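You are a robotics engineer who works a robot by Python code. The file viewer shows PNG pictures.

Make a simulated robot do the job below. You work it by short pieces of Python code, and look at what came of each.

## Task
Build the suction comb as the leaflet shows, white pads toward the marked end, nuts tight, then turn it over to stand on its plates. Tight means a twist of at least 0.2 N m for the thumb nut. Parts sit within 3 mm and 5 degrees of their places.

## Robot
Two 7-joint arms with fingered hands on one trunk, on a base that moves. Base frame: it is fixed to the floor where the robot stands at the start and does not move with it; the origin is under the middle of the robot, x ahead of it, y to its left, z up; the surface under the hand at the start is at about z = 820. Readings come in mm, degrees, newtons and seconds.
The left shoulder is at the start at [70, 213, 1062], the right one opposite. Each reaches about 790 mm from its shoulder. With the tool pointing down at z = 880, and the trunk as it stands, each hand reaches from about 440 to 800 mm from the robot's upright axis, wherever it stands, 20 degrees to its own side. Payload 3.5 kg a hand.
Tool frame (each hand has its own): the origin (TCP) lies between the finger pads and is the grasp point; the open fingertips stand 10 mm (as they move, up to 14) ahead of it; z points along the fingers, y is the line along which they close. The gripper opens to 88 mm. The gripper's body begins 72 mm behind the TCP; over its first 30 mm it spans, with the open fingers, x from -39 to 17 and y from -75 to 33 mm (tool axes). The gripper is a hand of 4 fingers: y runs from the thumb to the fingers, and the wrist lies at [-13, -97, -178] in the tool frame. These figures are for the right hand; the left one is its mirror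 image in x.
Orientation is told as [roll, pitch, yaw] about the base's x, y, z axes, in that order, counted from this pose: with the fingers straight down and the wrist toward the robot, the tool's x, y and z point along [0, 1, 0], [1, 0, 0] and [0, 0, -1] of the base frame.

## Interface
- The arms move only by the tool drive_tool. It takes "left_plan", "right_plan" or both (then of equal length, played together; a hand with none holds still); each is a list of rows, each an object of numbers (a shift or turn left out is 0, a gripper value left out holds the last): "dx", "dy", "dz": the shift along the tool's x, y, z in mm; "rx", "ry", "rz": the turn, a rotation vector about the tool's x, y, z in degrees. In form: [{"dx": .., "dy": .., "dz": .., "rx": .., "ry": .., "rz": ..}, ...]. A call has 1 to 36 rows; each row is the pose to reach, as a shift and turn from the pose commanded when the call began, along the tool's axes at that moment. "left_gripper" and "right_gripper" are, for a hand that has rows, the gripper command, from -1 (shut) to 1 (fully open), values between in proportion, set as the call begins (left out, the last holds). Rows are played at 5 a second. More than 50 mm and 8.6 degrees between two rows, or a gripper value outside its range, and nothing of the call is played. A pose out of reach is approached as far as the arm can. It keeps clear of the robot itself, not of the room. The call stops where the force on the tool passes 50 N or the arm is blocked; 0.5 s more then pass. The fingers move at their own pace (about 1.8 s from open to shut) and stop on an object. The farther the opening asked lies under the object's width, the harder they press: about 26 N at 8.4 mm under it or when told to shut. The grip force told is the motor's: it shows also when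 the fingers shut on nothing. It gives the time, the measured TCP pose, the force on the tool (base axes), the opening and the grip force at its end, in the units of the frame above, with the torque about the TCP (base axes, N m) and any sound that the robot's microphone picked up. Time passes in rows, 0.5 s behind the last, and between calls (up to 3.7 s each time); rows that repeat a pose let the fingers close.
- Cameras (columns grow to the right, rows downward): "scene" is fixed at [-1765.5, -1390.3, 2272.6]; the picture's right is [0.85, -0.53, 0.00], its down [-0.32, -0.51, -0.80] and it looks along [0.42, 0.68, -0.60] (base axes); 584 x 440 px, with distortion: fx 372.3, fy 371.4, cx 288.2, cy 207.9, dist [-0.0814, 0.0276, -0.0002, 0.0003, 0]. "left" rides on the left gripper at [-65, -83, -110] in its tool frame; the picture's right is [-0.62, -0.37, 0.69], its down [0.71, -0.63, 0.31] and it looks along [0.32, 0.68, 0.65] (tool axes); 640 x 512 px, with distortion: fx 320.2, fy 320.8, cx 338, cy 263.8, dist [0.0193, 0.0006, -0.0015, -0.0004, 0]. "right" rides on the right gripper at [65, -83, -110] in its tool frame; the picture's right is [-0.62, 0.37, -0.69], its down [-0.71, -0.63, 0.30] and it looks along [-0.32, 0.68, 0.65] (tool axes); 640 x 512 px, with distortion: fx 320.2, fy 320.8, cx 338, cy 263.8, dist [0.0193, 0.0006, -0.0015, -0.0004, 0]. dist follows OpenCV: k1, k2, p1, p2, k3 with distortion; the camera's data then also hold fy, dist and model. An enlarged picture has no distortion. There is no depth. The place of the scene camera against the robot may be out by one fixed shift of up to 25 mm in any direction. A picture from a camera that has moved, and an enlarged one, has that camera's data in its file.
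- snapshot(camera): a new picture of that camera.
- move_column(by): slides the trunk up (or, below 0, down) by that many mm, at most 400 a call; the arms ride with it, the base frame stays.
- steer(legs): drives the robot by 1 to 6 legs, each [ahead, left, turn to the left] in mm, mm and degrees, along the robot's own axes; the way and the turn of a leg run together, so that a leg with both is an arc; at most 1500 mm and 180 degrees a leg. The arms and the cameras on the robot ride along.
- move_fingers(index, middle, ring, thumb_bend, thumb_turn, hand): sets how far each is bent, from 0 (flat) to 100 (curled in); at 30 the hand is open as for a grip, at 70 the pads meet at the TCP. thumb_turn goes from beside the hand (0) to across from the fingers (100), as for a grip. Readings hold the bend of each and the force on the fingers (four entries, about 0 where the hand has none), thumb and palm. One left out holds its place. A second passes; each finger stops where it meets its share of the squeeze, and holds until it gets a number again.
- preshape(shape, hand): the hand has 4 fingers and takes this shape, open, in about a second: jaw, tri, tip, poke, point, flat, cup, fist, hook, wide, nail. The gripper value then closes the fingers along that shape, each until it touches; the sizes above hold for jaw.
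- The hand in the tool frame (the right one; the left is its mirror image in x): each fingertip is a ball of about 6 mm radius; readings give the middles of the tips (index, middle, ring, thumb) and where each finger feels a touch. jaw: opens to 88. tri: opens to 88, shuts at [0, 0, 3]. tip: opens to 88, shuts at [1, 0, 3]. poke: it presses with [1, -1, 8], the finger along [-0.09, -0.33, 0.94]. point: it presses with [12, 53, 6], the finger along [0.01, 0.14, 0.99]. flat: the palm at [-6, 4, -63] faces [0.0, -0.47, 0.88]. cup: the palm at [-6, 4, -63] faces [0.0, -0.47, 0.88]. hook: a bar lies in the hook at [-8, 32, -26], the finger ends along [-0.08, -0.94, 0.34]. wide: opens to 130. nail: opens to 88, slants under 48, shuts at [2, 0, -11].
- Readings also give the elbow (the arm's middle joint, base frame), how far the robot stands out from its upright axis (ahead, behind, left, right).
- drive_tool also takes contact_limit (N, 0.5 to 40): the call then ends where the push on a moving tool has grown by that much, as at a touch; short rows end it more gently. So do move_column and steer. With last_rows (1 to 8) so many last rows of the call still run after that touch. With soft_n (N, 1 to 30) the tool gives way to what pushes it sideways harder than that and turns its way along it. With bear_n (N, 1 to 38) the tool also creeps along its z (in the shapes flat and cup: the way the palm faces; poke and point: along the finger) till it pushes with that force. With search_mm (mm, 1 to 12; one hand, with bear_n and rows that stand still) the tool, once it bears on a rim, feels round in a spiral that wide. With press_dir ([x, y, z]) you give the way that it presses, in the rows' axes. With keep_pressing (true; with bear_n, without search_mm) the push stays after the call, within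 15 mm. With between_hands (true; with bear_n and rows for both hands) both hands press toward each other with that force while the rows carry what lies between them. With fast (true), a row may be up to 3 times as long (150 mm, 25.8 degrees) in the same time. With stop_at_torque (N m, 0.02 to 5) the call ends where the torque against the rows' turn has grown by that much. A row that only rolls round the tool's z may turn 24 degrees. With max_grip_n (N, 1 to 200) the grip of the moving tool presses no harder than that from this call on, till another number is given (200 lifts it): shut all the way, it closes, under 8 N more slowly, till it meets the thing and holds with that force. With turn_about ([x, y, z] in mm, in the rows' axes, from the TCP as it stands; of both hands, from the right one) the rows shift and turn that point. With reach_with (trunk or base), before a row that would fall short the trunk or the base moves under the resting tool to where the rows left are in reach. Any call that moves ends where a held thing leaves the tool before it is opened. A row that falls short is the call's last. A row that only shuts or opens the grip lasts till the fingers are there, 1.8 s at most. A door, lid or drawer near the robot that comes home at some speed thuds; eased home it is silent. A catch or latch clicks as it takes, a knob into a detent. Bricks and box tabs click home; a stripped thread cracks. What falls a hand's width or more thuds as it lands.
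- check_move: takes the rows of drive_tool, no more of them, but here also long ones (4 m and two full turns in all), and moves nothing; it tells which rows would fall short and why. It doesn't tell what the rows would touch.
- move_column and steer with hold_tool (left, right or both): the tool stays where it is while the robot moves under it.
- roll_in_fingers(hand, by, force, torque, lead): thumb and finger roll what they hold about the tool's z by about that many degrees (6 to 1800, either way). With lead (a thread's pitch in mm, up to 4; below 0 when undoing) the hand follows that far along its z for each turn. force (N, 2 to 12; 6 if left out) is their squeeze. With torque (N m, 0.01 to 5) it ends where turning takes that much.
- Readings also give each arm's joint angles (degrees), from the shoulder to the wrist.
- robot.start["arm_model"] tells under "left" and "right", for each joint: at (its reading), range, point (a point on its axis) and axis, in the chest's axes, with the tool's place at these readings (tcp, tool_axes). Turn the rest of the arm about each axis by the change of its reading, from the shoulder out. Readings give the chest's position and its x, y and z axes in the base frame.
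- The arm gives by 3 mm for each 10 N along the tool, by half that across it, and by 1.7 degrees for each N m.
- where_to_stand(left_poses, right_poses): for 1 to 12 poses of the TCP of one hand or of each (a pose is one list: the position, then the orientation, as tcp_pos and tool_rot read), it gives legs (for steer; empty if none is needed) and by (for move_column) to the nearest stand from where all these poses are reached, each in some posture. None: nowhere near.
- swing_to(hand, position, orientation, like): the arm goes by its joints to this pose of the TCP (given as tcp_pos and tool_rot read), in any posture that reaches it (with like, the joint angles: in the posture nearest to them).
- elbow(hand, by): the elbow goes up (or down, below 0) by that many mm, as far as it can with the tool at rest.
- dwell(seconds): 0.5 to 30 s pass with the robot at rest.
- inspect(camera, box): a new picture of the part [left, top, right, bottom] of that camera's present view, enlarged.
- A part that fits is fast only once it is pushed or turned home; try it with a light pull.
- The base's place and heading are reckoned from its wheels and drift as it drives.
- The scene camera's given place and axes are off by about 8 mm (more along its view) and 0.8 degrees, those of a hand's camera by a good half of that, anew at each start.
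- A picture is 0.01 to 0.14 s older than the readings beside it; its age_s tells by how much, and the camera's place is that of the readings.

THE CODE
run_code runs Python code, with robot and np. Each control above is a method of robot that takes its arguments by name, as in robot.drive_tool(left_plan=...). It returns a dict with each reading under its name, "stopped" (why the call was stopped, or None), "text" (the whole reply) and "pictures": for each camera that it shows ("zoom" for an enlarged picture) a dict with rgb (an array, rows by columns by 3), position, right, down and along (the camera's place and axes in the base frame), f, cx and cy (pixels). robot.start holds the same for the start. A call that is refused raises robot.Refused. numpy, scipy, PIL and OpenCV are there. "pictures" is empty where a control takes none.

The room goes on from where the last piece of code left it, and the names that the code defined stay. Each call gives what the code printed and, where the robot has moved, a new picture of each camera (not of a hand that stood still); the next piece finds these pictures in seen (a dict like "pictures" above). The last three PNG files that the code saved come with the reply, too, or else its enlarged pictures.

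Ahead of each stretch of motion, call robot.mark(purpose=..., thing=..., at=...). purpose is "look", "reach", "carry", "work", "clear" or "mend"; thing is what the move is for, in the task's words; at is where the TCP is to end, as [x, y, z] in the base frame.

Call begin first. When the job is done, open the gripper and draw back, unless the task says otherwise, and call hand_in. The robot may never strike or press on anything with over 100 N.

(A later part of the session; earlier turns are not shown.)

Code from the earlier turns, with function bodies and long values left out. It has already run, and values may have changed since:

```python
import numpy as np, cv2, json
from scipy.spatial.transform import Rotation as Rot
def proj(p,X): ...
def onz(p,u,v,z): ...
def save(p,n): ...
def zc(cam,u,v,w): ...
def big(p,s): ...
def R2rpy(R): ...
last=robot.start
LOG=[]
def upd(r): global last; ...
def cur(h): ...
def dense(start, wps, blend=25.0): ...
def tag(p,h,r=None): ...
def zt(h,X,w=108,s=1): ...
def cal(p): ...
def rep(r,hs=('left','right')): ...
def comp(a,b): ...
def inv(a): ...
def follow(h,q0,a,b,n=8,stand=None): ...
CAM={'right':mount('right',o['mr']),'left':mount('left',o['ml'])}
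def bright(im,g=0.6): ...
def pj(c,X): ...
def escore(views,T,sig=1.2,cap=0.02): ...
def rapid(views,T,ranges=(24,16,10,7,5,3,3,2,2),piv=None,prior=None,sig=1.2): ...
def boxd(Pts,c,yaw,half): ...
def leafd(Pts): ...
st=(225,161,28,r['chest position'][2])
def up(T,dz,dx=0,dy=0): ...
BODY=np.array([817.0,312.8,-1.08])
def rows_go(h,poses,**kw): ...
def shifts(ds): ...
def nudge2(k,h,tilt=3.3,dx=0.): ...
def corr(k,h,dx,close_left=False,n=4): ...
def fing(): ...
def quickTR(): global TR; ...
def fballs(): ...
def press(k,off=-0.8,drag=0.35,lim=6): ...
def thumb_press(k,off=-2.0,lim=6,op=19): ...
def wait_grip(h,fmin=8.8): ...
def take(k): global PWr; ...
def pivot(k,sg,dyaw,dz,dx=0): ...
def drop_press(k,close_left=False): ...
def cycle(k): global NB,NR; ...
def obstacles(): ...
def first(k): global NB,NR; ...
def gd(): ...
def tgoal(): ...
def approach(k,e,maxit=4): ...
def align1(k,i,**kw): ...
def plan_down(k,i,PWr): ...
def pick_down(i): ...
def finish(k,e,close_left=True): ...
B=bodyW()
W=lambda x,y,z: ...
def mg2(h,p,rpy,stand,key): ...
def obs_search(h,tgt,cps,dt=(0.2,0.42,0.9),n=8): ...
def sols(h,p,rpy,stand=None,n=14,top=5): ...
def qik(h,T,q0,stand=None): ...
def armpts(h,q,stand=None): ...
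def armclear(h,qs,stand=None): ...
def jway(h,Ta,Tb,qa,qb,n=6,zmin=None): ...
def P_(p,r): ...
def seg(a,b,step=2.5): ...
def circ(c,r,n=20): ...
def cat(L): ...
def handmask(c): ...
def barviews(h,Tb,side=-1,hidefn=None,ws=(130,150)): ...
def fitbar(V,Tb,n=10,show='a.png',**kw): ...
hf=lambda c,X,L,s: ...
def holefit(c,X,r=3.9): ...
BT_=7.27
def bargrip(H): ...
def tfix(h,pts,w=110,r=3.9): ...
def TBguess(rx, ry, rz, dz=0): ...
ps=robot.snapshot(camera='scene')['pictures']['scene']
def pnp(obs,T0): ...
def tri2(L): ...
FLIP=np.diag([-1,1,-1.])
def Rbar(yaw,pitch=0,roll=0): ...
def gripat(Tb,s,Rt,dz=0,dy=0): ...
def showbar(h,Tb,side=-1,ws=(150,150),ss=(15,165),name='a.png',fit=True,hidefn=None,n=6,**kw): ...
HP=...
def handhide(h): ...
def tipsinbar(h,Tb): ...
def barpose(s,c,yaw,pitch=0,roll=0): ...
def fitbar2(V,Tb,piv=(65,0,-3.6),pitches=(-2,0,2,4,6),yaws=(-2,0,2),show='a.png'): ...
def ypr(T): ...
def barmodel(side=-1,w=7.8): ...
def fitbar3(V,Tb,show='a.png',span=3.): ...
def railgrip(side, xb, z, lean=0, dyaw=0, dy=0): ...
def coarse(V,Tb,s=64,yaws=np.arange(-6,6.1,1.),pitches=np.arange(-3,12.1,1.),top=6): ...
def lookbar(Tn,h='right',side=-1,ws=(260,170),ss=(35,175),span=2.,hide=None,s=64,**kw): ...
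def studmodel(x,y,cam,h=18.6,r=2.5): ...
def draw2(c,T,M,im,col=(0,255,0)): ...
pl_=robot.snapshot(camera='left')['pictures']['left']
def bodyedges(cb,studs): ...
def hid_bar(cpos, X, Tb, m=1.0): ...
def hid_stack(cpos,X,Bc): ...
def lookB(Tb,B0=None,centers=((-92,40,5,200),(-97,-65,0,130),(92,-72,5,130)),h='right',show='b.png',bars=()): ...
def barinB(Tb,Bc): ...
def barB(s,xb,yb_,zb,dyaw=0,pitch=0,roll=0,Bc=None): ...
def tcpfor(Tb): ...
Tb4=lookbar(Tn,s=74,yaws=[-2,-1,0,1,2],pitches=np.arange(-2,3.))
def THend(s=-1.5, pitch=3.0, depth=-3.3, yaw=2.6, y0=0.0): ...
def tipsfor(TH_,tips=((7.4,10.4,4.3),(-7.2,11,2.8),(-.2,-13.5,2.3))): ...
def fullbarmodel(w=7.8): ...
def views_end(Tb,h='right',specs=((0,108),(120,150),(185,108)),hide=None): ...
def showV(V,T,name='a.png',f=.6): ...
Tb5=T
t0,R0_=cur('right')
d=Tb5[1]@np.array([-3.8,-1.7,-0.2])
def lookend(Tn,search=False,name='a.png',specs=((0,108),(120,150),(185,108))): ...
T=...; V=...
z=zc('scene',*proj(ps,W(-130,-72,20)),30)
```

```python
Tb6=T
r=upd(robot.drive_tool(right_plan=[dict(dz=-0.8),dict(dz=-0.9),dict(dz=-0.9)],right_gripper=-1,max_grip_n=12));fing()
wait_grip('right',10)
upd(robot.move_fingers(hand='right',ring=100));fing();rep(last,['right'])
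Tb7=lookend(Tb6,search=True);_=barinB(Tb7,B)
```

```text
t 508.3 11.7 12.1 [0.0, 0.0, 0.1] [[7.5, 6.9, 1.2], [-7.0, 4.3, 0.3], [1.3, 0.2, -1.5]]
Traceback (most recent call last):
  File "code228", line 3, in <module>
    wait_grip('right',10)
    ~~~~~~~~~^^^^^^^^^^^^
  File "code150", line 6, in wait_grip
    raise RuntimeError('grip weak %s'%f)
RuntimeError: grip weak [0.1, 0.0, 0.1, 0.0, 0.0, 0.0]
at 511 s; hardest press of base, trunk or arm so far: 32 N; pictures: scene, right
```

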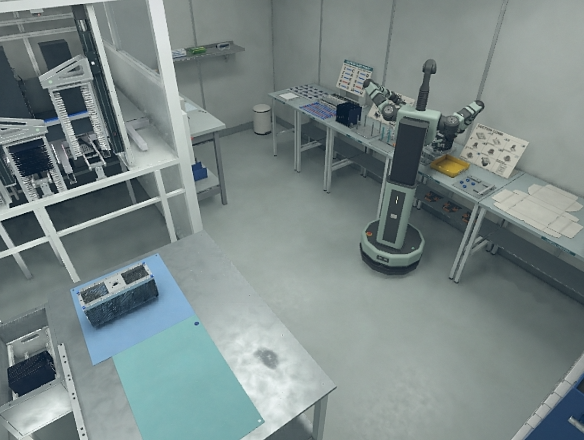

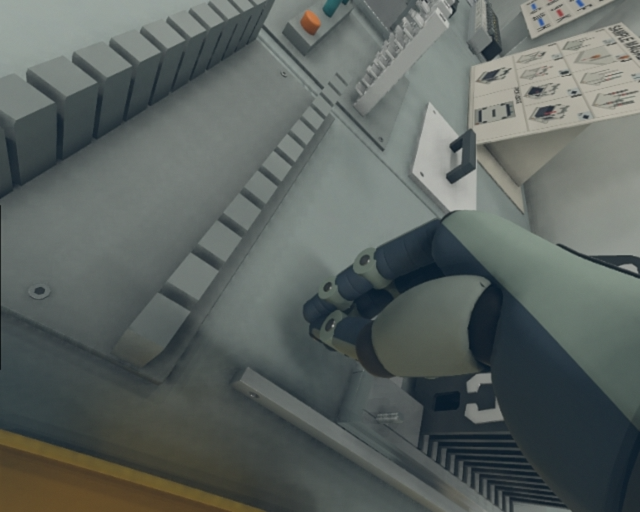

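```python
for L in LOG[-7:]: print(L['time_s'],L.get('heard'),L['right_tcp_pos'],L['right_wrist_force'],L['right_opening'],L['right_finger forces'],L['right_fingertips'])
print(r['text'])
pr=robot.snapshot(camera='right')['pictures']['right'];z=tag(zc('right',370,400,300),'right');zR=big(z,2);save(zR,'a.png')
z=tag(zc('left',*proj(pl_,W(-120,-92,0)),160),'left');save(big(z,2),'b.png')
z=zc('scene',*proj(ps,W(-80,-72,0)),40);save(big(z,2),'c.png')
```

```text
506.8 None [645.7, 244.7, 885.3] [0.1, -0.3, -0.1] 25.6 [0.0, 0.1, 0.0, 0.0, 0.0, 0.0] [[8.0, 17.6, 2.8], [-8.0, 19.3, 3.2], [-21.3, -6.7, -45.6], [0.6, -18.6, 1.7]]
508.3 None [645.1, 245.3, 887.0] [0.7, -0.9, -0.4] 11.7 [0.0, 0.0, 0.1, 0.0, 0.1, 0.0] [[7.5, 6.9, 1.2], [-7.0, 4.3, 0.3], [-21.0, -6.3, -49.7], [1.3, 0.2, -1.5]]
509.2 None [644.9, 245.3, 887.0] [1.0, 0.3, -0.4] 0.1 [0.0, 0.0, 0.1, 0.0, 0.0, 0.0] [[6.7, 4.1, 3.3], [-7.1, 3.1, 2.5], [-21.5, -6.0, -47.5], [0.2, -3.1, 1.9]]
509.7 None [645.0, 245.3, 887.0] [-0.5, 0.2, -0.5] 0.1 [0.0, 0.1, 0.1, 0.1, 0.1, 0.1] [[8.4, 4.0, 3.0], [-5.8, 1.4, 1.2], [-21.5, -5.0, -50.2], [1.1, 0.8, 1.6]]
510.2 None [645.0, 245.3, 887.0] [0.2, 0.7, 0.6] 0.1 [0.0, 0.0, 0.0, 0.1, 0.0, 0.0] [[8.4, 4.0, 3.0], [-7.5, 1.5, 2.4], [-21.1, -6.3, -54.3], [1.5, 1.8, 1.3]]
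510.8 None [645.0, 245.3, 887.0] [-0.1, -0.3, 0.3] 0.1 [0.1, 0.0, 0.1, 0.0, 0.0, 0.0] [[8.4, 4.0, 3.0], [-7.4, 0.4, 2.0], [-20.1, -4.9, -55.0], [1.2, -0.5, 1.8]]
511.3 None [645.0, 245.3, 887.0] [1.4, 0.3, 0.0] 0.1 [0.0, 0.0, 0.0, 0.0, 0.0, 0.1] [[8.4, 4.0, 3.0], [-7.4, 0.4, 2.0], [-20.1, -4.9, -55.0], [1.2, -0.5, 1.8]]
time_s: 508.3
left_tcp_pos: [578.6, 533.1, 1111.0]
left_tool_rot: [23.9, -15.7, -74.8]
left_wrist_force: [0.0, 0.8, -1.3]
left_torque: [0.02, 0.01, 0.04]
left_opening: 15.6
left_finger_force: 0.1
left_shape: tri
left_bend: [63.0, 62.0, 95.0, 63.0, 100.0]
left_finger forces: [0.0, 0.0, 0.0, 0.0, 0.0, 0.0]
left_fingertips: [[-7.1, 13.7, 3.2], [7.6, 13.8, 3.5], [21.3, -5.9, -47.3], [0.5, -14.8, 2.8]]
left_joint angles: [136.2, 51.4, 25.1, 106.6, -4.6, -39.1, -119.5]
left_elbow: [215.8, 648.7, 1382.3]
right_tcp_pos: [645.1, 245.3, 887.0]
right_tool_rot: [6.4, 0.6, 85.5]
right_wrist_force: [0.7, -0.9, -0.4]
right_torque: [-0.01, -0.01, 0.02]
right_opening: 11.7
right_finger_force: 12.1
right_shape: tri
right_bend: [71.0, 71.0, 97.0, 79.0, 100.0]
right_finger forces: [0.0, 0.0, 0.1, 0.0, 0.1, 0.0]
right_fingertips: [[7.5, 6.9, 1.2], [-7.0, 4.3, 0.3], [-21.0, -6.3, -49.7], [1.3, 0.2, -1.5]]
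right_joint angles: [110.5, 26.1, 14.3, 113.0, -14.5, 5.4, -77.0]
right_elbow: [672.1, 17.4, 1327.7]
right joints allow a turn about the tool's z of: [280.0, -140.0]
trunk travel left (down, up): [-823.0, 17.0]
robot x, y, heading: [225.7, 160.9, 27.9]
stands out: [511.0, 265.0, 514.0, 406.0]
chest position: [226.0, 163.0, 1259.2]
chest axes: [[0.885, 0.4656, -0.0032], [-0.4656, 0.885, -0.0005], [0.0027, 0.0019, 1.0]]
hardest press of base, trunk or arm so far: 32 N
at 511 s; hardest press of base, trunk or arm so far: 32 N; pictures: a.png, b.png, c.png
```

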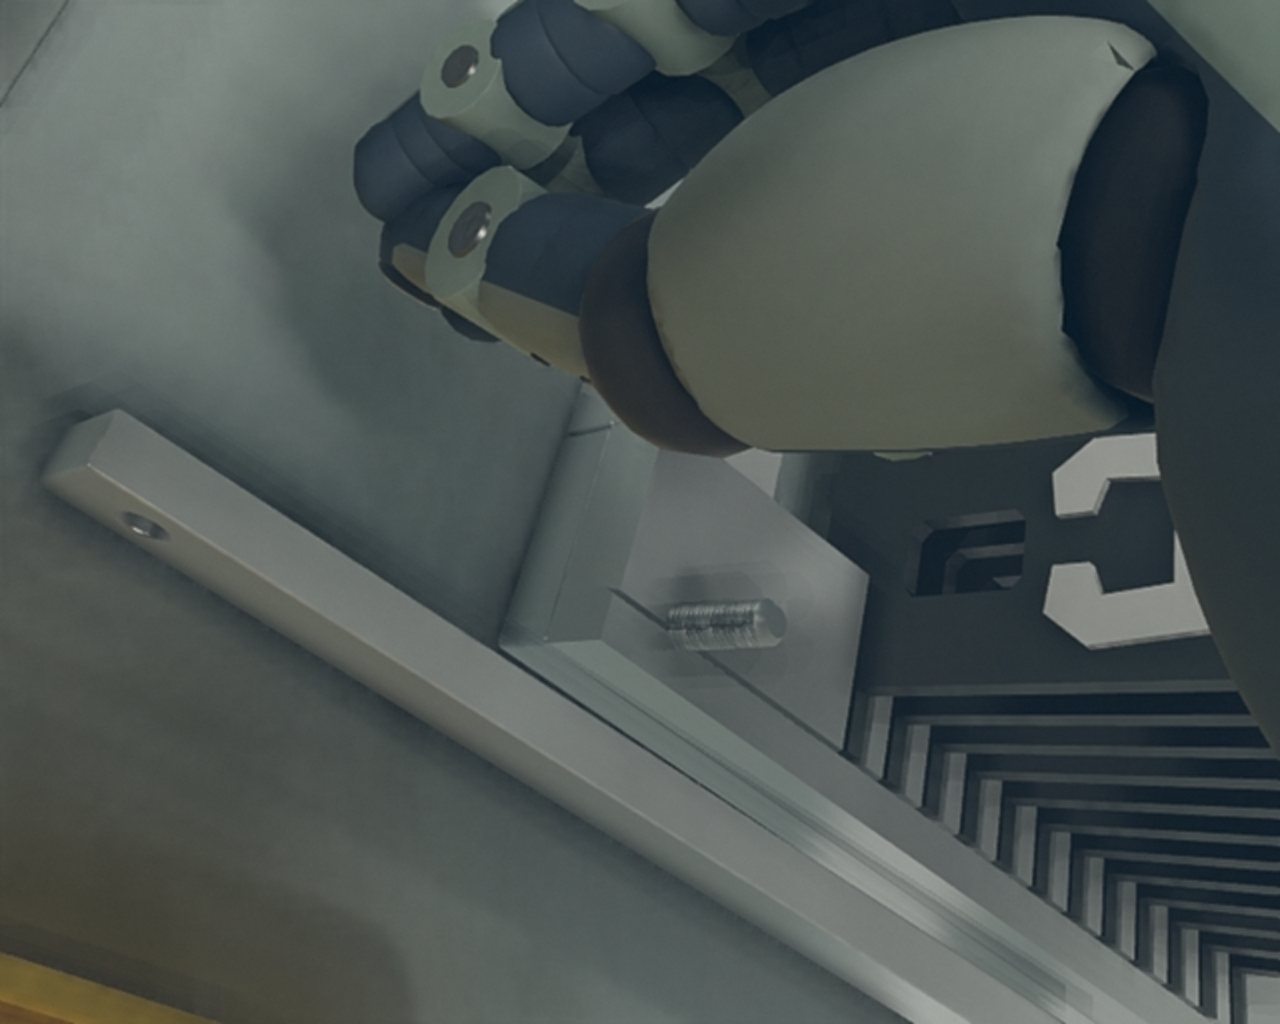

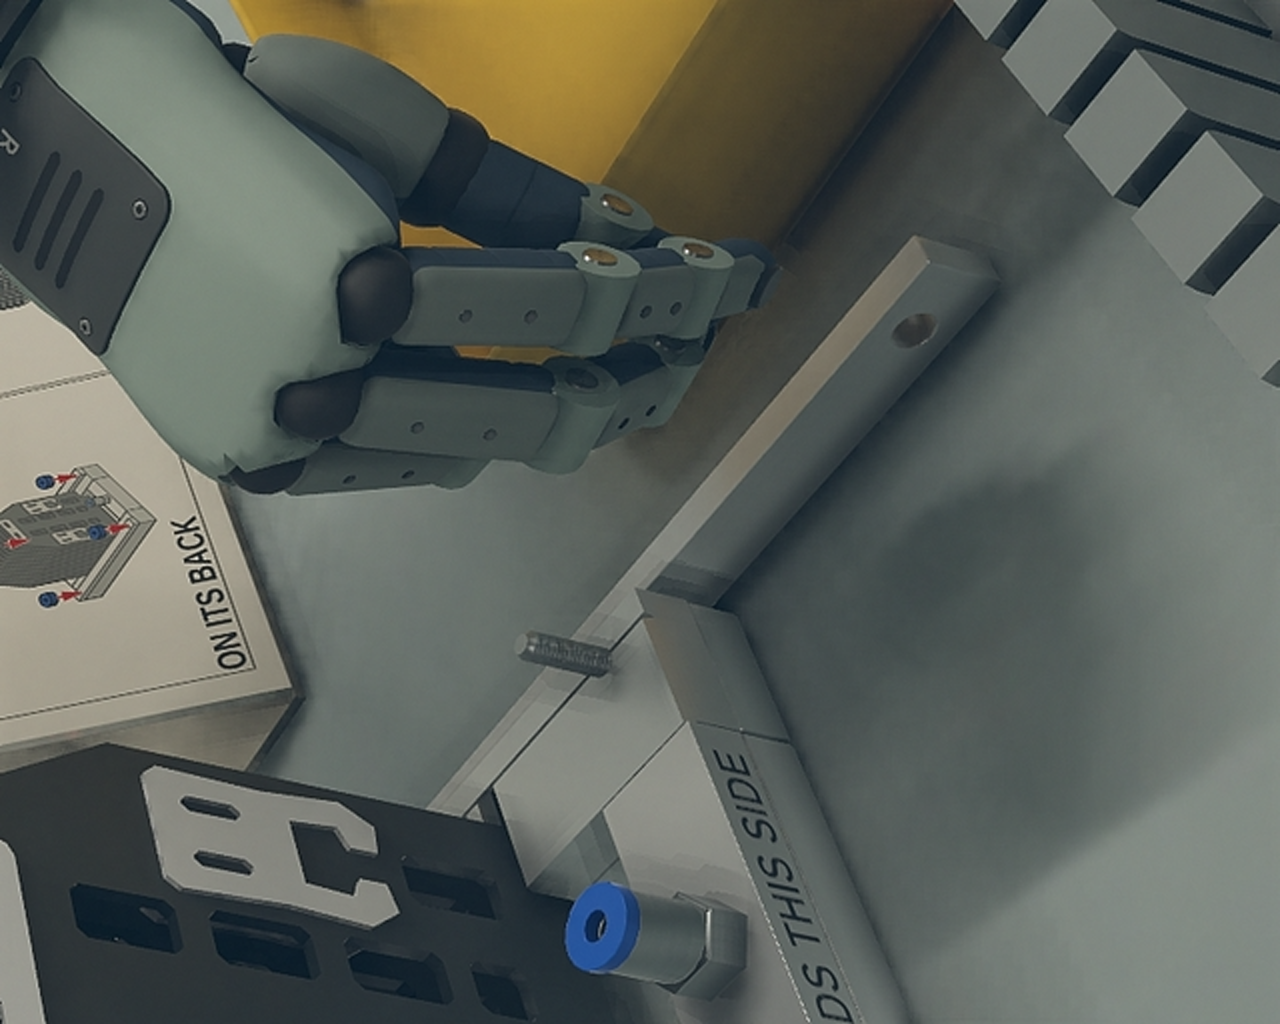

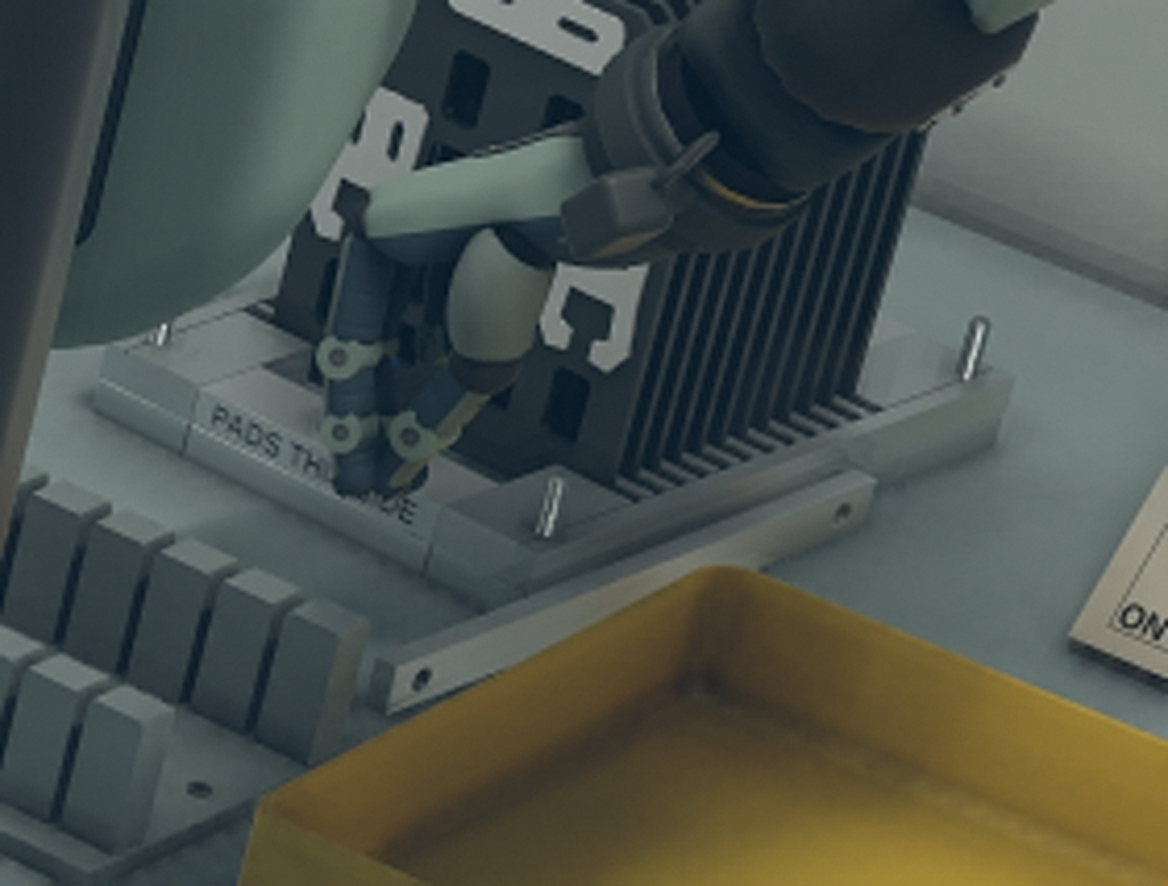

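```python
for L in LOG:
    if 462<L['time_s']<476 or 479<L['time_s']<482 or 489<L['time_s']<494: print(L['time_s'],L.get('heard'),L['right_tcp_pos'],L['right_tool_rot'],L['right_wrist_force'],L['right_opening'],L['right_finger_force'],L['right_finger forces'],L['right_bend'],[L['right_fingertips'][j] for j in (0,1,3)], {k:v for k,v in L.items() if 'touch' in k})
print([k for k in last.keys()])
print(robot.start.keys())
```

```text
465.1 None [465.8, -244.3, 839.0] [-4.3, 0.2, 92.9] [-0.4, -0.1, 0.1] 29.2 0.1 [0.1, 0.1, 0.1, 0.0, 0.0, 0.0] [57.0, 57.0, 95.0, 57.0, 100.0] [[7.2, 19.8, 3.4], [-7.2, 20.4, 3.4], [0.2, -22.1, 3.2]] {}
465.9 None [462.3, -243.9, 844.3] [-4.3, 0.2, 92.9] [0.2, 1.1, 0.2] 24.2 0.1 [0.1, 0.0, 0.0, 0.1, 0.0, 0.0] [58.0, 59.0, 96.0, 61.0, 100.0] [[6.9, 17.7, 2.4], [-7.3, 18.4, 3.0], [0.5, -15.5, 2.6]] {}
467.0 None [462.5, -244.0, 844.3] [-4.3, 0.2, 92.9] [0.7, 0.2, 1.4] 13.4 11.9 [3.2, 1.4, 0.0, 0.0, 4.8, 0.0] [65.0, 65.0, 95.0, 64.0, 100.0] [[8.9, 10.8, 3.3], [-7.1, 12.1, 3.3], [-0.5, -13.1, 2.0]] {'right_touch': [[7.0, 7.9, 3.0], [-6.8, 8.3, 3.7], None, [-0.2, -8.2, 1.8]]}
467.5 None [462.3, -244.0, 844.3] [-4.3, 0.2, 92.9] [-0.1, -0.9, 0.0] 11.9 12.3 [6.8, 4.5, 0.0, 0.0, 11.3, 0.0] [64.0, 65.0, 98.0, 65.0, 100.0] [[7.3, 10.9, 4.6], [-7.9, 11.2, 3.5], [-0.4, -12.0, 1.6]] {'right_touch': [[7.1, 8.9, 3.6], [-8.4, 8.0, 3.0], None, [0.1, -8.1, 1.9]]}
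469.0 None [461.9, -240.8, 877.9] [-8.9, -0.2, 92.9] [0.4, -0.4, -0.1] 11.9 12.1 [6.3, 7.4, 0.0, 0.1, 10.5, 0.1] [64.0, 67.0, 100.0, 65.0, 100.0] [[7.1, 12.0, 3.9], [-7.8, 10.8, 1.6], [-0.9, -11.2, 2.1]] {'right_touch': [[7.1, 8.4, 3.0], [-7.8, 9.4, 6.8], None, [-0.6, -7.2, 3.3]]}
470.5 None [463.5, -242.3, 879.4] [-9.0, -0.3, 92.9] [-0.3, 0.1, -0.5] 10.1 11.8 [6.8, 6.5, 0.0, 0.0, 10.7, 0.0] [64.0, 66.0, 100.0, 66.0, 100.0] [[7.1, 12.0, 3.9], [-6.8, 10.5, 2.3], [0.7, -10.7, 1.9]] {'right_touch': [[6.6, 8.2, 3.5], [-7.9, 8.6, 6.0], None, [0.3, -6.6, 4.1]]}
472.6 None [462.1, -243.0, 851.3] [-5.2, -0.2, 93.2] [-0.5, -1.1, -1.1] 0.0 4.3 [0.1, 0.1, 0.1, 0.1, 0.1, 0.0] [68.0, 70.0, 95.0, 70.0, 100.0] [[7.1, 8.8, 2.8], [-6.8, 5.4, 3.1], [0.0, -6.3, 3.2]] {}
474.2 None [504.9, -232.0, 900.3] [-3.9, 0.3, 99.7] [0.9, 0.4, -0.3] 29.5 0.1 [0.0, 0.1, 0.0, 0.0, 0.1, 0.0] [55.0, 55.0, 95.0, 56.0, 100.0] [[7.3, 20.5, 4.0], [-7.3, 21.9, 3.7], [-0.2, -22.9, 3.3]] {}
480.0 None [525.2, -215.1, 841.7] [0.0, 27.9, 105.6] [-0.8, -0.8, 1.2] 11.8 10.5 [3.8, 1.5, 0.0, 0.0, 5.5, 0.1] [64.0, 65.0, 96.0, 64.0, 100.0] [[7.6, 12.2, 4.3], [-6.8, 10.5, 3.0], [-0.3, -13.6, 3.1]] {'right_touch': [[8.2, 8.8, 2.7], [-7.1, 6.7, 2.6], None, [-0.1, -9.0, 2.8]]}
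480.5 None [525.2, -214.5, 841.3] [0.0, 27.9, 105.6] [-0.3, 0.5, 0.4] 10.4 10.0 [5.7, 3.8, 0.1, 0.0, 9.3, 0.1] [64.0, 65.0, 98.0, 64.0, 100.0] [[7.4, 10.9, 4.2], [-6.8, 10.5, 3.0], [0.6, -12.9, 2.9]] {'right_touch': [[7.1, 8.2, 4.5], [-6.8, 6.7, 2.9], None, [-0.4, -8.7, 3.8]]}
481.4 None [525.3, -214.5, 841.3] [0.0, 27.9, 105.6] [-0.1, 0.5, -0.1] 10.2 9.7 [5.6, 3.8, 0.0, 0.0, 9.4, 0.0] [64.0, 65.0, 100.0, 64.0, 100.0] [[7.4, 10.9, 4.2], [-6.8, 10.5, 3.0], [0.6, -12.9, 2.9]] {'right_touch': [[7.3, 7.8, 4.2], [-7.2, 6.8, 3.0], None, [-0.6, -9.9, 3.6]]}
489.5 None [526.2, -231.4, 845.8] [-2.1, 0.2, 116.1] [-0.4, -0.2, 0.2] 21.5 0.1 [0.1, 0.1, 0.0, 0.0, 0.1, 0.0] [59.0, 59.0, 95.0, 60.0, 100.0] [[6.7, 18.4, 3.6], [-7.8, 17.6, 2.7], [-0.7, -19.5, 2.8]] {}
491.0 None [526.3, -230.3, 843.6] [-1.9, 0.2, 116.1] [0.3, 0.0, 0.6] 9.3 11.9 [7.2, 4.7, 0.0, 0.0, 12.3, 0.0] [66.0, 66.0, 99.0, 64.0, 100.0] [[7.1, 10.0, 4.1], [-7.2, 11.0, 2.8], [-0.2, -13.5, 2.3]] {'right_touch': [[7.1, 6.9, 4.1], [-7.2, 7.1, 3.3], None, [-0.1, -10.0, 3.3]]}
492.0 None [526.6, -230.1, 843.6] [-1.9, 0.1, 116.1] [-0.3, 0.5, 1.0] 9.3 12.5 [6.7, 5.2, 0.0, 0.1, 12.0, 0.1] [65.0, 66.0, 100.0, 64.0, 100.0] [[7.4, 10.4, 4.3], [-7.2, 11.0, 2.8], [-0.2, -13.5, 2.3]] {'right_touch': [[8.2, 5.9, 3.5], [-7.1, 6.5, 3.4], None, [-0.3, -8.6, 2.8]]}
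493.1 None [525.3, -229.5, 864.3] [-1.9, 0.2, 116.1] [-0.3, 0.7, -0.6] 9.3 11.5 [6.5, 5.0, 0.0, 0.0, 11.7, 0.0] [65.0, 66.0, 100.0, 64.0, 100.0] [[7.4, 10.4, 4.3], [-7.2, 11.0, 2.8], [-0.2, -13.5, 2.3]] {'right_touch': [[8.3, 6.7, 4.8], [-6.7, 7.2, 3.6], None, [-0.3, -9.3, 3.2]]}
['stopped', 'text', 'time_s', 'left_tcp_pos', 'left_tool_rot', 'left_wrist_force', 'left_mean force', 'left_torque', 'left_opening', 'left_finger_force', 'left_shape', 'left_bend', 'left_finger forces', 'left_fingertips', 'left_joint angles', 'left_elbow', 'right_tcp_pos', 'right_tool_rot', 'right_wrist_force', 'right_mean force', 'right_torque', 'right_opening', 'right_finger_force', 'right_shape', 'right_bend', 'right_finger forces', 'right_fingertips', 'right_joint angles', 'right_elbow', 'trunk travel left (down, up)', 'robot x, y, heading', 'stands out', 'chest position', 'chest axes', 'hardest press of base, trunk or arm so far', 'pictures']
dict_keys(['stopped', 'text', 'time_s', 'left_tcp_pos', 'left_tool_rot', 'left_wrist_force', 'left_torque', 'left_opening', 'left_finger_force', 'left_shape', 'left_bend', 'left_finger forces', 'left_fingertips', 'left_joint angles', 'left_elbow', 'right_tcp_pos', 'right_tool_rot', 'right_wrist_force', 'right_torque', 'right_opening', 'right_finger_force', 'right_shape', 'right_bend', 'right_finger forces', 'right_fingertips', 'right_joint angles', 'right_elbow', 'trunk travel left (down, up)', 'robot x, y, heading', 'stands out', 'chest position', 'chest axes', 'pictures', 'arm_model'])
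at 511 s; hardest press of base, trunk or arm so far: 32 N; pictures: none, as the robot has not moved
```

```python
cR=cal(zR);cR={k:v for k,v in cR.items() if not k.startswith('g')}
obs=[(cR,(-12.6,-7.8,0),(120,409)),(cR,(-12.6,-7.8,-7.27),(90,465)),(cR,(-12.6,7.8,-7.27),(44,483)),(cR,(-12.6,7.8,0),(75,424)),(cR,(0,0,-7.27),(143,525))]
print([onz(cR,*o[2],820+7.8-o[1][1]).round(1) for o in obs])
w=7.8
ME=cat([seg((-12.6,-w,0),(196.4,-w,0),3),seg((-12.6,-w,-BT_),(196.4,-w,-BT_),3),seg((-12.6,w,-BT_),(196.4,w,-BT_),3),seg((-12.6,-w,0),(-12.6,-w,-BT_),1),seg((-12.6,-w,-BT_),(-12.6,w,-BT_),1),seg((-12.6,-w,0),(-12.6,w,0),1),circ((0,0,-BT_),3.9,24)])
X0=onz(cR,143,525,827.8)
best=[]
for yw in np.arange(-5,3,0.5):
    Rm=Rbar(yw,0,-90);T=(X0-Rm@[0,0,-BT_],Rm);uv=pj(cR,T[0]+ME[0]@Rm.T)[0];ok=(uv>8).all(1)&(uv[:,1]<1016);V=[(cR,(ME[0][ok],ME[1][ok]))]
    T=rapid(V,T,ranges=(10,7,5,3,2),piv=np.zeros(3),prior=[.05,.05,5,1e8,1e8,200]);best.append((escore(V,T),T,V))
s,TbE,V=max(best,key=lambda x:x[0]);showV(V,TbE,f=1);print(s,TbE[0],ypr(TbE))
Tq=comp(inv(B),TbE);print('in body',Tq[0],ypr(Tq),[ (Tq[0]+Tq[1]@[s_,0,0]).round(1).tolist() for s_ in (40,92,196)])
```

```text
[array([636.5, 229.9, 835.6]), array([636.6, 222.5, 835.6]), array([637.1, 222.5, 820. ]), array([636.8, 230.7, 820. ]), array([648.9, 222.1, 827.8])]
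0.859745065404259 [647.05 227.86 833.1 ] [ -0.24  -0.   -90.  ]
in body [-168.32  -88.13  -11.3 ] [  0.84  -0.   -90.  ] [[-128.3, -87.5, -11.3], [-76.3, -86.8, -11.3], [27.7, -85.3, -11.3]]
at 511 s; hardest press of base, trunk or arm so far: 32 N; pictures: a.png
```

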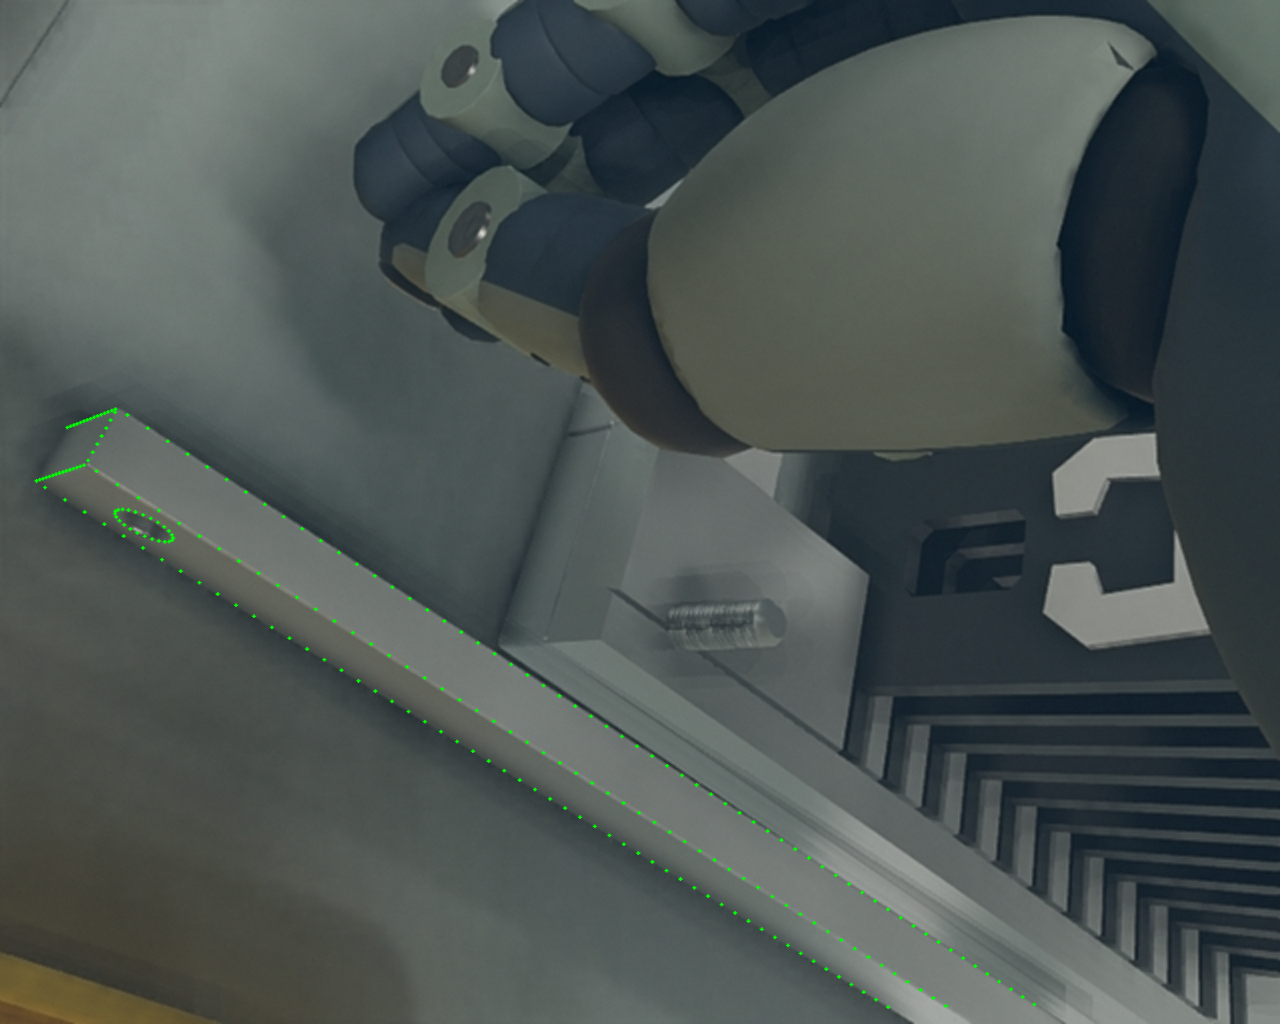

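```python
TbE=(TbE[0]+(TbE[0]-cR['position'])*(833.1-827.8)/(cR['position'][2]-833.1),TbE[1]);print(TbE[0])
c=cal(zt('right',TbE[0],108,2));im1=draw2(c,TbE,cat([circ((0,0,-BT_),3.9,24)]),c['rgb'].copy())
z=tag(zc('left',*proj(pl_,TbE[0]),108),'left');c_=cal(big(z,2));im2=draw2(c_,TbE,cat([circ((0,0,0),3.9,24),seg((-12.6,-w,0),(-12.6,w,0),1),seg((-12.6,-w,0),(40,-w,0),3),seg((-12.6,w,0),(40,w,0),3)]),c_['rgb'].copy())
save(np.hstack([cv2.resize(bright(i)[262:762,390:890],None,fx=1.6,fy=1.6,interpolation=cv2.INTER_CUBIC) for i in (im1,im2)]),'a.png')
```

```text
[648.96 229.65 827.8 ]
at 511 s; hardest press of base, trunk or arm so far: 32 N; pictures: a.png
```

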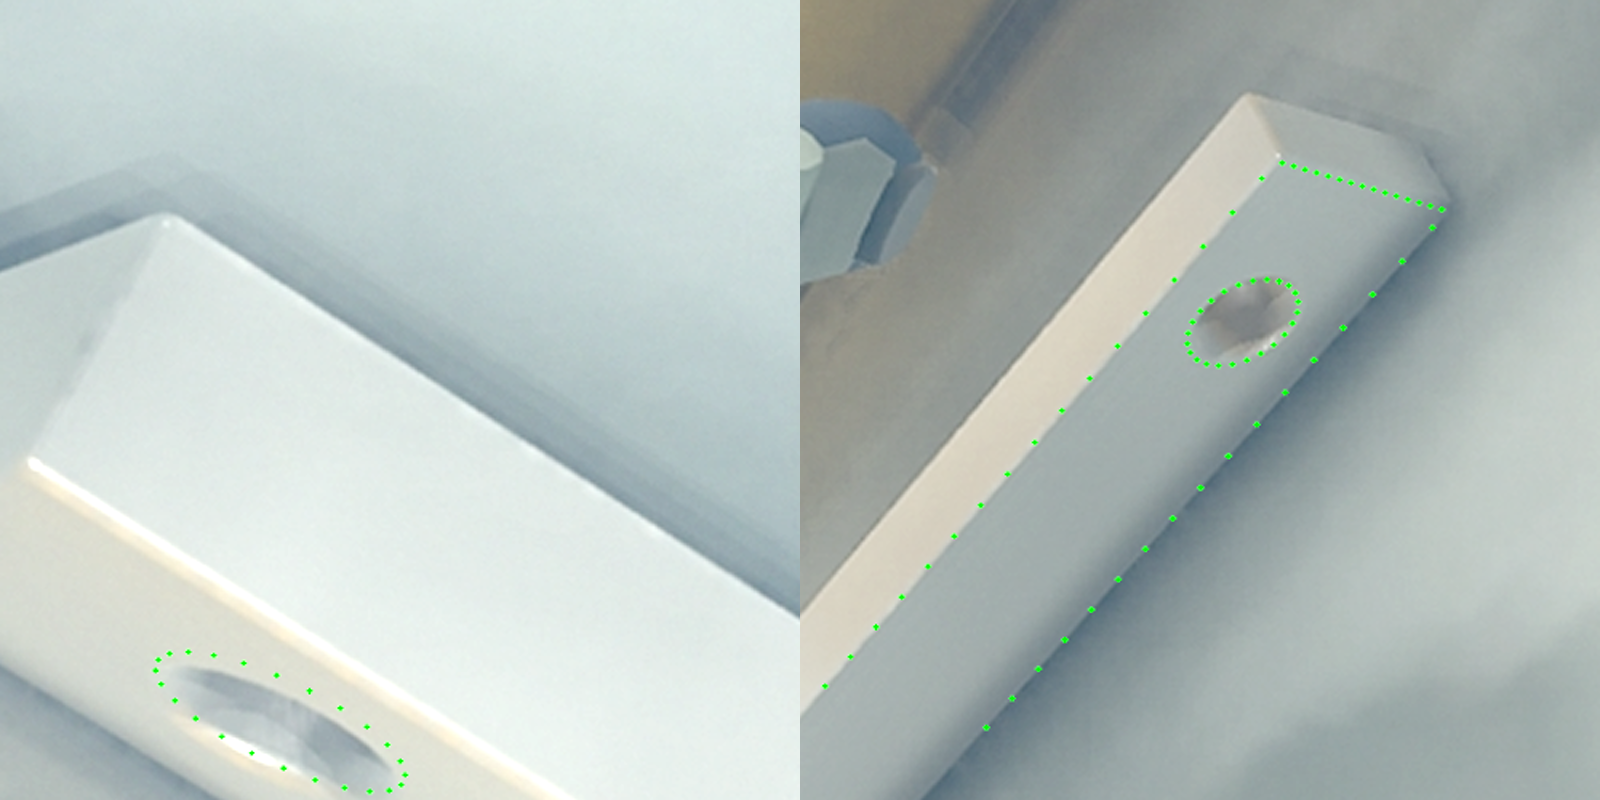

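```python
Tt=cur('right');cpos,cRm=CAM['right']
z=tag(zc('left',*proj(pl_,Tt[0]+Tt[1]@[45,-75,-120]),130),'left');c_=cal(big(z,2))
def boxedges(lo,hi):
    L=[]
    for a in range(3):
        for i in (0,1):
            for j in (0,1):
                p=np.zeros(3);q=np.zeros(3);o=[k for k in range(3) if k!=a];p[a]=lo[a];q[a]=hi[a]
                for k,v_ in zip(o,(i,j)): p[k]=q[k]=(lo,hi)[v_][k]
                L.append(seg(p,q,2))
    return cat(L)
Tc=comp(Tt,(cpos,cRm))
im=draw2(c_,Tc,boxedges((-14,-14,-26),(14,14,0)),c_['rgb'].copy())
save(im,'a.png')
z=zc('scene',*proj(ps,Tt[0]+Tt[1]@[45,-75,-120]),40);save(big(z,2),'b.png')
```

```text
at 511 s; hardest press of base, trunk or arm so far: 32 N; pictures: a.png, b.png
```

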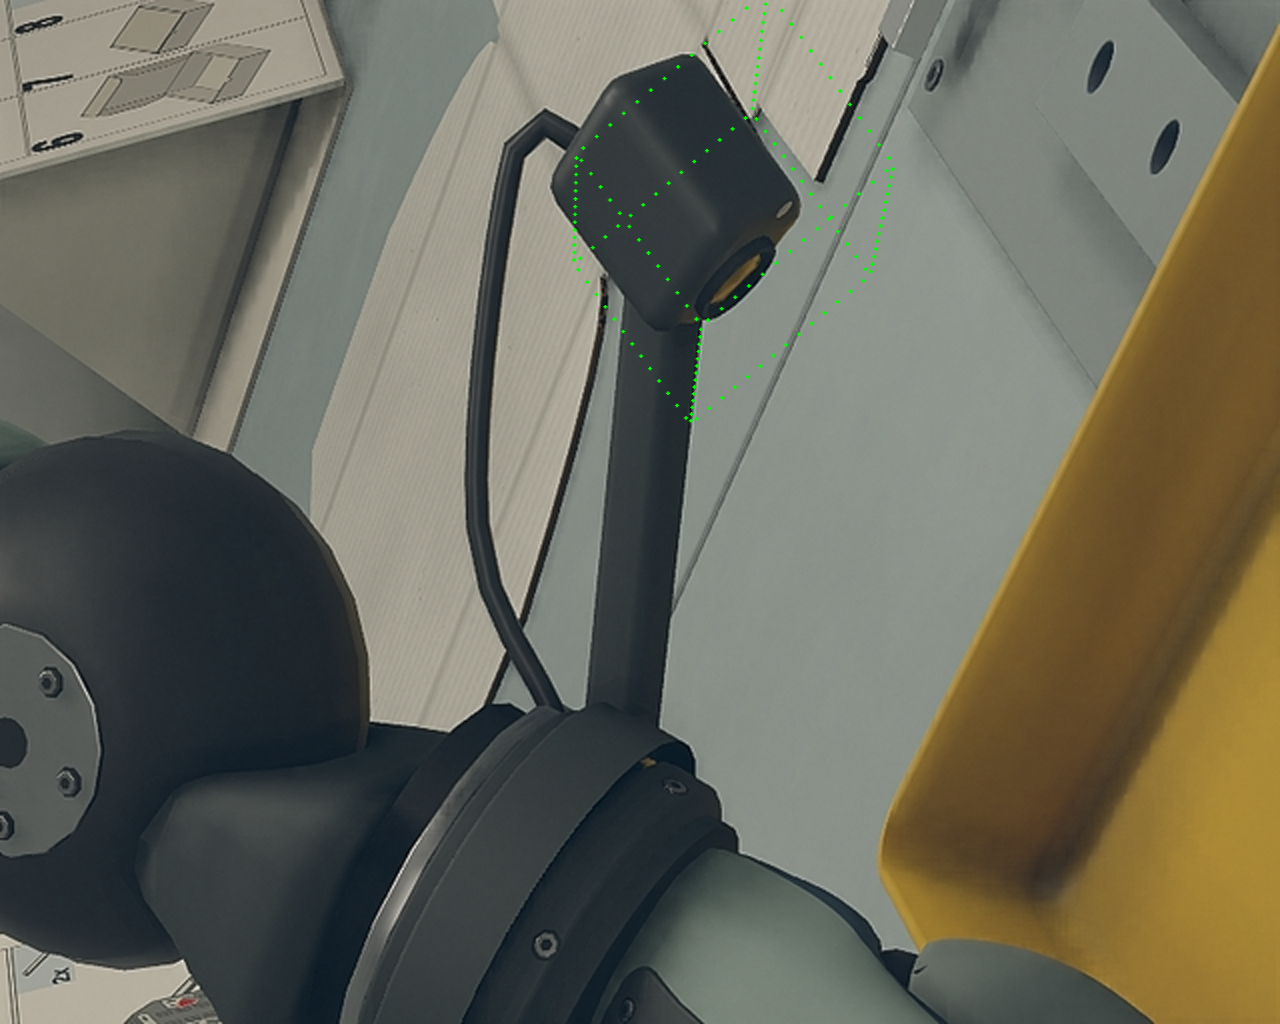

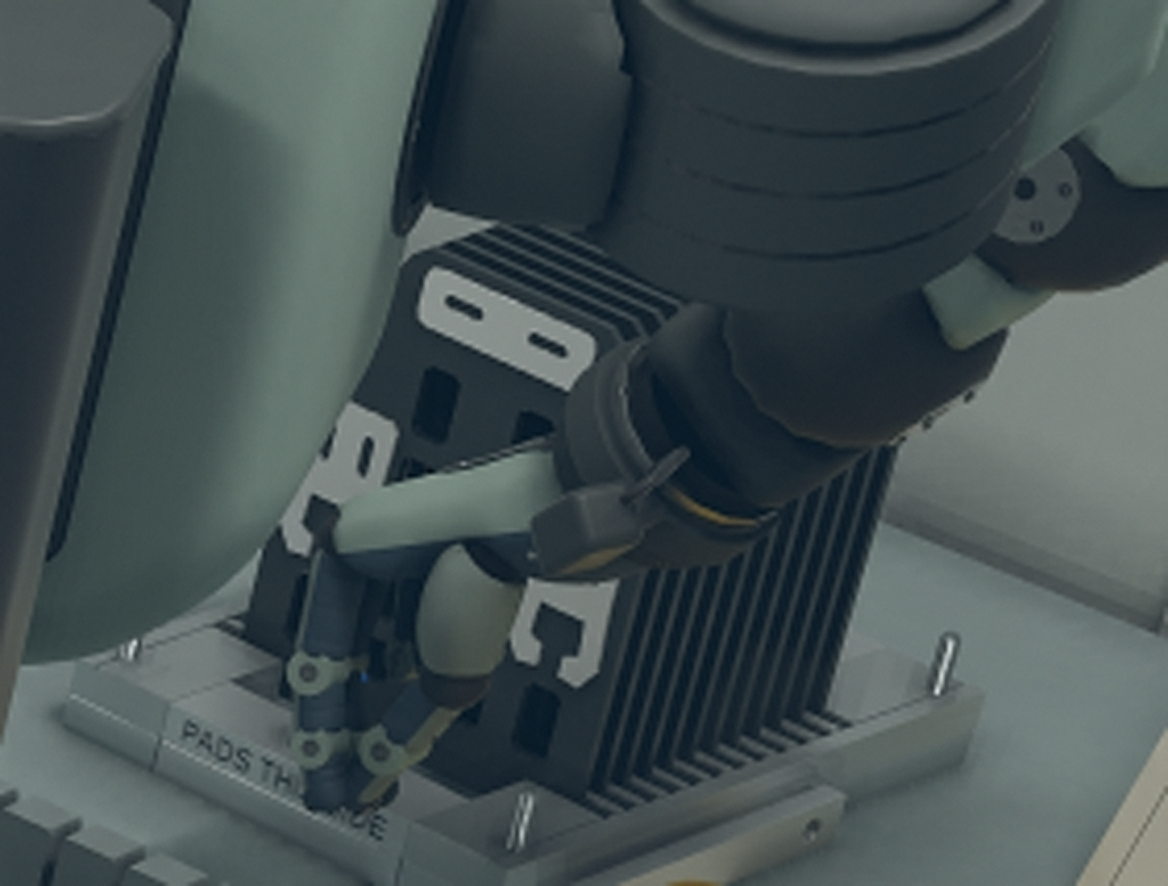

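```python
def hand_spheres(h):
    s=1 if h=='right' else -1
    S=[((7*s,8,3),7),((-7*s,8,3),7),((0,-9,2),7),((7*s,14,-15),8),((-7*s,14,-15),8),((7*s,21,-34),9),((-8*s,23,-36),9),((6*s,17,-70),11),((-11*s,19,-72),11),((-28*s,14,-70),11),((-25*s,16,-38),9),((-22*s,-2,-40),9),
       ((0,-20,-16),9),((0,-32,-38),12),((0,-42,-58),16),((-11*s,-12,-88),29),((-11*s,-38,-105),30),((-11*s,-58,-128),40),((-13*s,-97,-178),50),((72*s,-93,-120),17),((50*s,-82,-125),7),((35*s,-75,-128),7)]
    return np.array([x[0] for x in S],float),np.array([x[1] for x in S],float)
def stackd(P,Bc=None):
    Bc=Bc or B;Q=(P-Bc[0])@Bc[1];dx=np.abs(Q[:,0])-55;a=np.abs(Q[:,1]);z=Q[:,2]
    poly=np.array([(-62.5,0),(62.5,0),(62.5,89),(32.5,137),(-32.5,137),(-62.5,89)],np.float32)
    d2=np.array([-cv2.pointPolygonTest(poly,(float(y),float(z_)),True) for y,z_ in zip(a,z)])
    return np.where((dx>0)|(d2>0),np.hypot(np.maximum(dx,0),np.maximum(d2,0)),np.maximum(dx,d2))
def obst2(P):
    o={n:boxd(P,*a) for n,*a in obstacles() if n in('tray','posts','table','rackbase')}
    o['body']=boxd(P,(BODY[0],BODY[1],832.2),BODY[2],(104.3,80,12.2));o['stack']=stackd(P);o['leaflet']=leafd(P)
    o['wplate']=boxd(P,(820,580,840),0,(80,70,20));return o
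def clear2(h,wps,start=None,blend=20.,TH_=None,lim=30):
    X=dense(start or cur(h),wps,blend);Sp,Sr=hand_spheres(h);out={}
    Pb=np.array([[s,y,z] for s in np.linspace(-12.6,196.4,22) for y in(-7.8,7.8) for z in(0,-BT_)])
    for i in list(range(0,len(X),4))+[len(X)-1]:
        R=Rot.from_quat(X[i,3:]).as_matrix();sets=[('hand',X[i,:3]+Sp@R.T,Sr)]
        if TH_ is not None: sets.append(('bar',X[i,:3]+(TH_[0]+Pb@TH_[1].T)@R.T,np.zeros(len(Pb))))
        for nm,P,rad in sets:
            for n,d in obst2(P).items():
                m=(d-rad).min()
                if m<out.get((nm,n),(lim,))[0]: out[(nm,n)]=(round(m,1),round(i/len(X),2),int((d-rad).argmin()))
    return out
Rbt0=np.array([(1,0,0),(0,0,-1),(0,1,0)],float).T
def sidegrip(s,lam,tau,yg=-2.2):
    # tool pose in the bar frame (right hand from the bar's -y side, thumb on top)
    Rm=Rbar(-lam,0,-tau)@Rbt0;return (np.array([s,yg,-BT_/2])-Rm@[0,-0.8,3.1],Rm)
SG=sidegrip(38,10,8)
for t in ((7.3,7.3,4),(-7.2,7.3,2.8),(0,-9,2.6)): print((SG[0]+SG[1]@t).round(1))
GE=comp(TbE,SG);PE=up(GE,26);print(GE[0],R2rpy(GE[1]))
T0=cur('right')
mids=[P_((655,240,895),(3,0,40)),P_((665,232,885),(0,8,-25))]
def runq(h,q,wps,n=6):
    for a,b in zip(wps[:-1],wps[1:]):
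        q,t_,m_,e_=follow(h,q,a,b,n);print('  ',b[0].round(),R2rpy(b[1]).round(),np.round(q).astype(int),round(t_),round(m_),round(e_,1))
    return q
q=runq('right',np.array(last['right_joint angles']),[T0]+mids+[PE,GE])
print(clear2('right',mids+[PE,GE]))
TH2=inv(SG)
seq=[comp(up(TbE,50),SG),comp(barB(38,-128,-95,45,0,0,-45),SG),comp(barB(38,-100,-92,36,0,0,0),SG),comp(barB(0,-91.9,-80,28,0,0,0),SG),comp(barB(0,-91.9,-71.9,24,0,0,0),SG),comp(barB(0,-91.9,-71.9,12,0,0,0),SG)]
q=runq('right',q,[GE]+seq)
print(clear2('right',seq,start=GE,TH_=TH2,blend=8))
```

```text
[ 45.1  -3.7 -11.8]
[ 30.7  -2.4 -11.6]
[38.1 -1.6  4.6]
[686.39 225.49 833.13] [ 10.1   -7.88 -91.64]
   [655. 240. 895.] [ 3.  0. 40.] [107  27  30 125  18  46 -28] 54 19 0.0
   [665. 232. 885.] [ -0.   8. -25.] [107  -1  36 109  60  11  68] 97 20 0.0
   [686. 225. 859.] [ 10.  -8. -92.] [ 87 -21  24  59  81 -35 101] 61 2 0.0
   [686. 225. 833.] [ 10.  -8. -92.] [ 81 -21  24  52  82 -32  98] 7 2 1.5
{('hand', 'body'): (np.float64(17.2), 0.99, 2), ('hand', 'tray'): (np.float64(20.1), 1.0, 6), ('hand', 'stack'): (np.float64(6.0), 0.99, 19), ('hand', 'table'): (np.float64(2.9), 1.0, 2)}
   [686. 225. 883.] [ 10.  -8. -92.] [ 93 -21  24  66  78 -38 105] 15 2 0.8
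   [687. 219. 895.] [  9.  37. -93.] [107  24  40 113  48   7 118] 54 8 0.0
   [715. 217. 884.] [   0.   82. -101.] [ 84  60  44 109  -4   7  71] 58 28 0.0
   [761. 229. 876.] [   0.   82. -101.] [82 56 47 98 -2  0 75] 11 36 0.0
   [761. 237. 872.] [   0.   82. -101.] [80 54 49 97 -2  0 75] 2 46 0.0
   [761. 237. 860.] [   0.   82. -101.] [78 53 50 95 -3  0 74] 3 47 0.0
{('hand', 'tray'): (np.float64(-9.1), 0.88, 6), ('hand', 'table'): (np.float64(2.9), 0.0, 2), ('hand', 'body'): (np.float64(-0.1), 1.0, 0), ('hand', 'stack'): (np.float64(4.5), 1.0, 2), ('bar', 'table'): (np.float64(0.0), 0.0, 3), ('bar', 'body'): (np.float64(3.4), 0.0, 86), ('bar', 'stack'): (np.float64(1.6), 1.0, 22)}
at 511 s; hardest press of base, trunk or arm so far: 32 N; pictures: none, as the robot has not moved
```

```python
for tau,lam in((8,10),(3,10),(0,10),(3,16)):
    G_=comp(TbE,sidegrip(38,lam,tau));print('tau',tau,'lam',lam)
    for st_ in [st,(225,161,28,1180),(225,161,38,1260),(225,161,15,1200)]:
        print(' ',st_);sols('right',G_[0],R2rpy(G_[1]),st_,n=16,top=2)
```

```text
tau 8 lam 10
  (225, 161, 28, 1259.6)
  (225, 161, 28, 1180)
    3 [ 99. -20.  27.  72.  78. -39. 105.] [ 573.  232. 1199.]
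  (225, 161, 38, 1260)
    13 [ 89. -10.  21.  74.  69. -33. 116.] [ 598.  261. 1230.]
  (225, 161, 15, 1200)
tau 3 lam 10
  (225, 161, 28, 1259.6)
    5 [ 88. -18.  24.  65.  71. -31. 109.] [ 579.  225. 1224.]
  (225, 161, 28, 1180)
    7 [104. -16.  29.  81.  70. -35. 112.] [ 585.  218. 1223.]
  (225, 161, 38, 1260)
    17 [ 93.  -6.  24.  81.  64. -27. 121.] [ 614.  248. 1249.]
  (225, 161, 15, 1200)
tau 0 lam 10
  (225, 161, 28, 1259.6)
    9 [ 89. -14.  29.  70.  71. -25. 110.] [ 594.  213. 1232.]
  (225, 161, 28, 1180)
    10 [105. -13.  32.  85.  70. -31. 114.] [ 596.  206. 1231.]
  (225, 161, 38, 1260)
    20 [ 94.  -3.  26.  85.  63. -23. 122.] [ 624.  239. 1256.]
  (225, 161, 15, 1200)
tau 3 lam 16
  (225, 161, 28, 1259.6)
    4 [ 87. -19.  25.  67.  73. -26. 115.] [ 575.  228. 1222.]
  (225, 161, 28, 1180)
    6 [104. -17.  30.  83.  72. -30. 119.] [ 580.  223. 1221.]
  (225, 161, 38, 1260)
    16 [ 92.  -7.  25.  83.  67. -23. 126.] [ 609.  253. 1243.]
  (225, 161, 15, 1200)
at 511 s; hardest press of base, trunk or arm so far: 32 N; pictures: none, as the robot has not moved
```

```python
z=tag(zc('left',*proj(pl_,[700,170,860]),108),'left');cT=cal(big(z,2))
im=cT['rgb'].copy()
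for x in range(690,731,10):
    for y in range(140,201,10):
        u=pj(cT,np.array([[x,y,866.]]))[0][0];cv2.circle(im,(int(u[0]),int(u[1])),3,(0,255,0) if (x,y)!=(710,180) else (255,0,0),-1)
save(im,'a.png')
pr=robot.snapshot(camera='right')['pictures']['right'];print(proj(pr,[[700,181,866],[660,178,866]]))
```

```text
[[338.96 531.12]
 [262.03 501.41]]
at 511 s; hardest press of base, trunk or arm so far: 32 N; pictures: a.png
```

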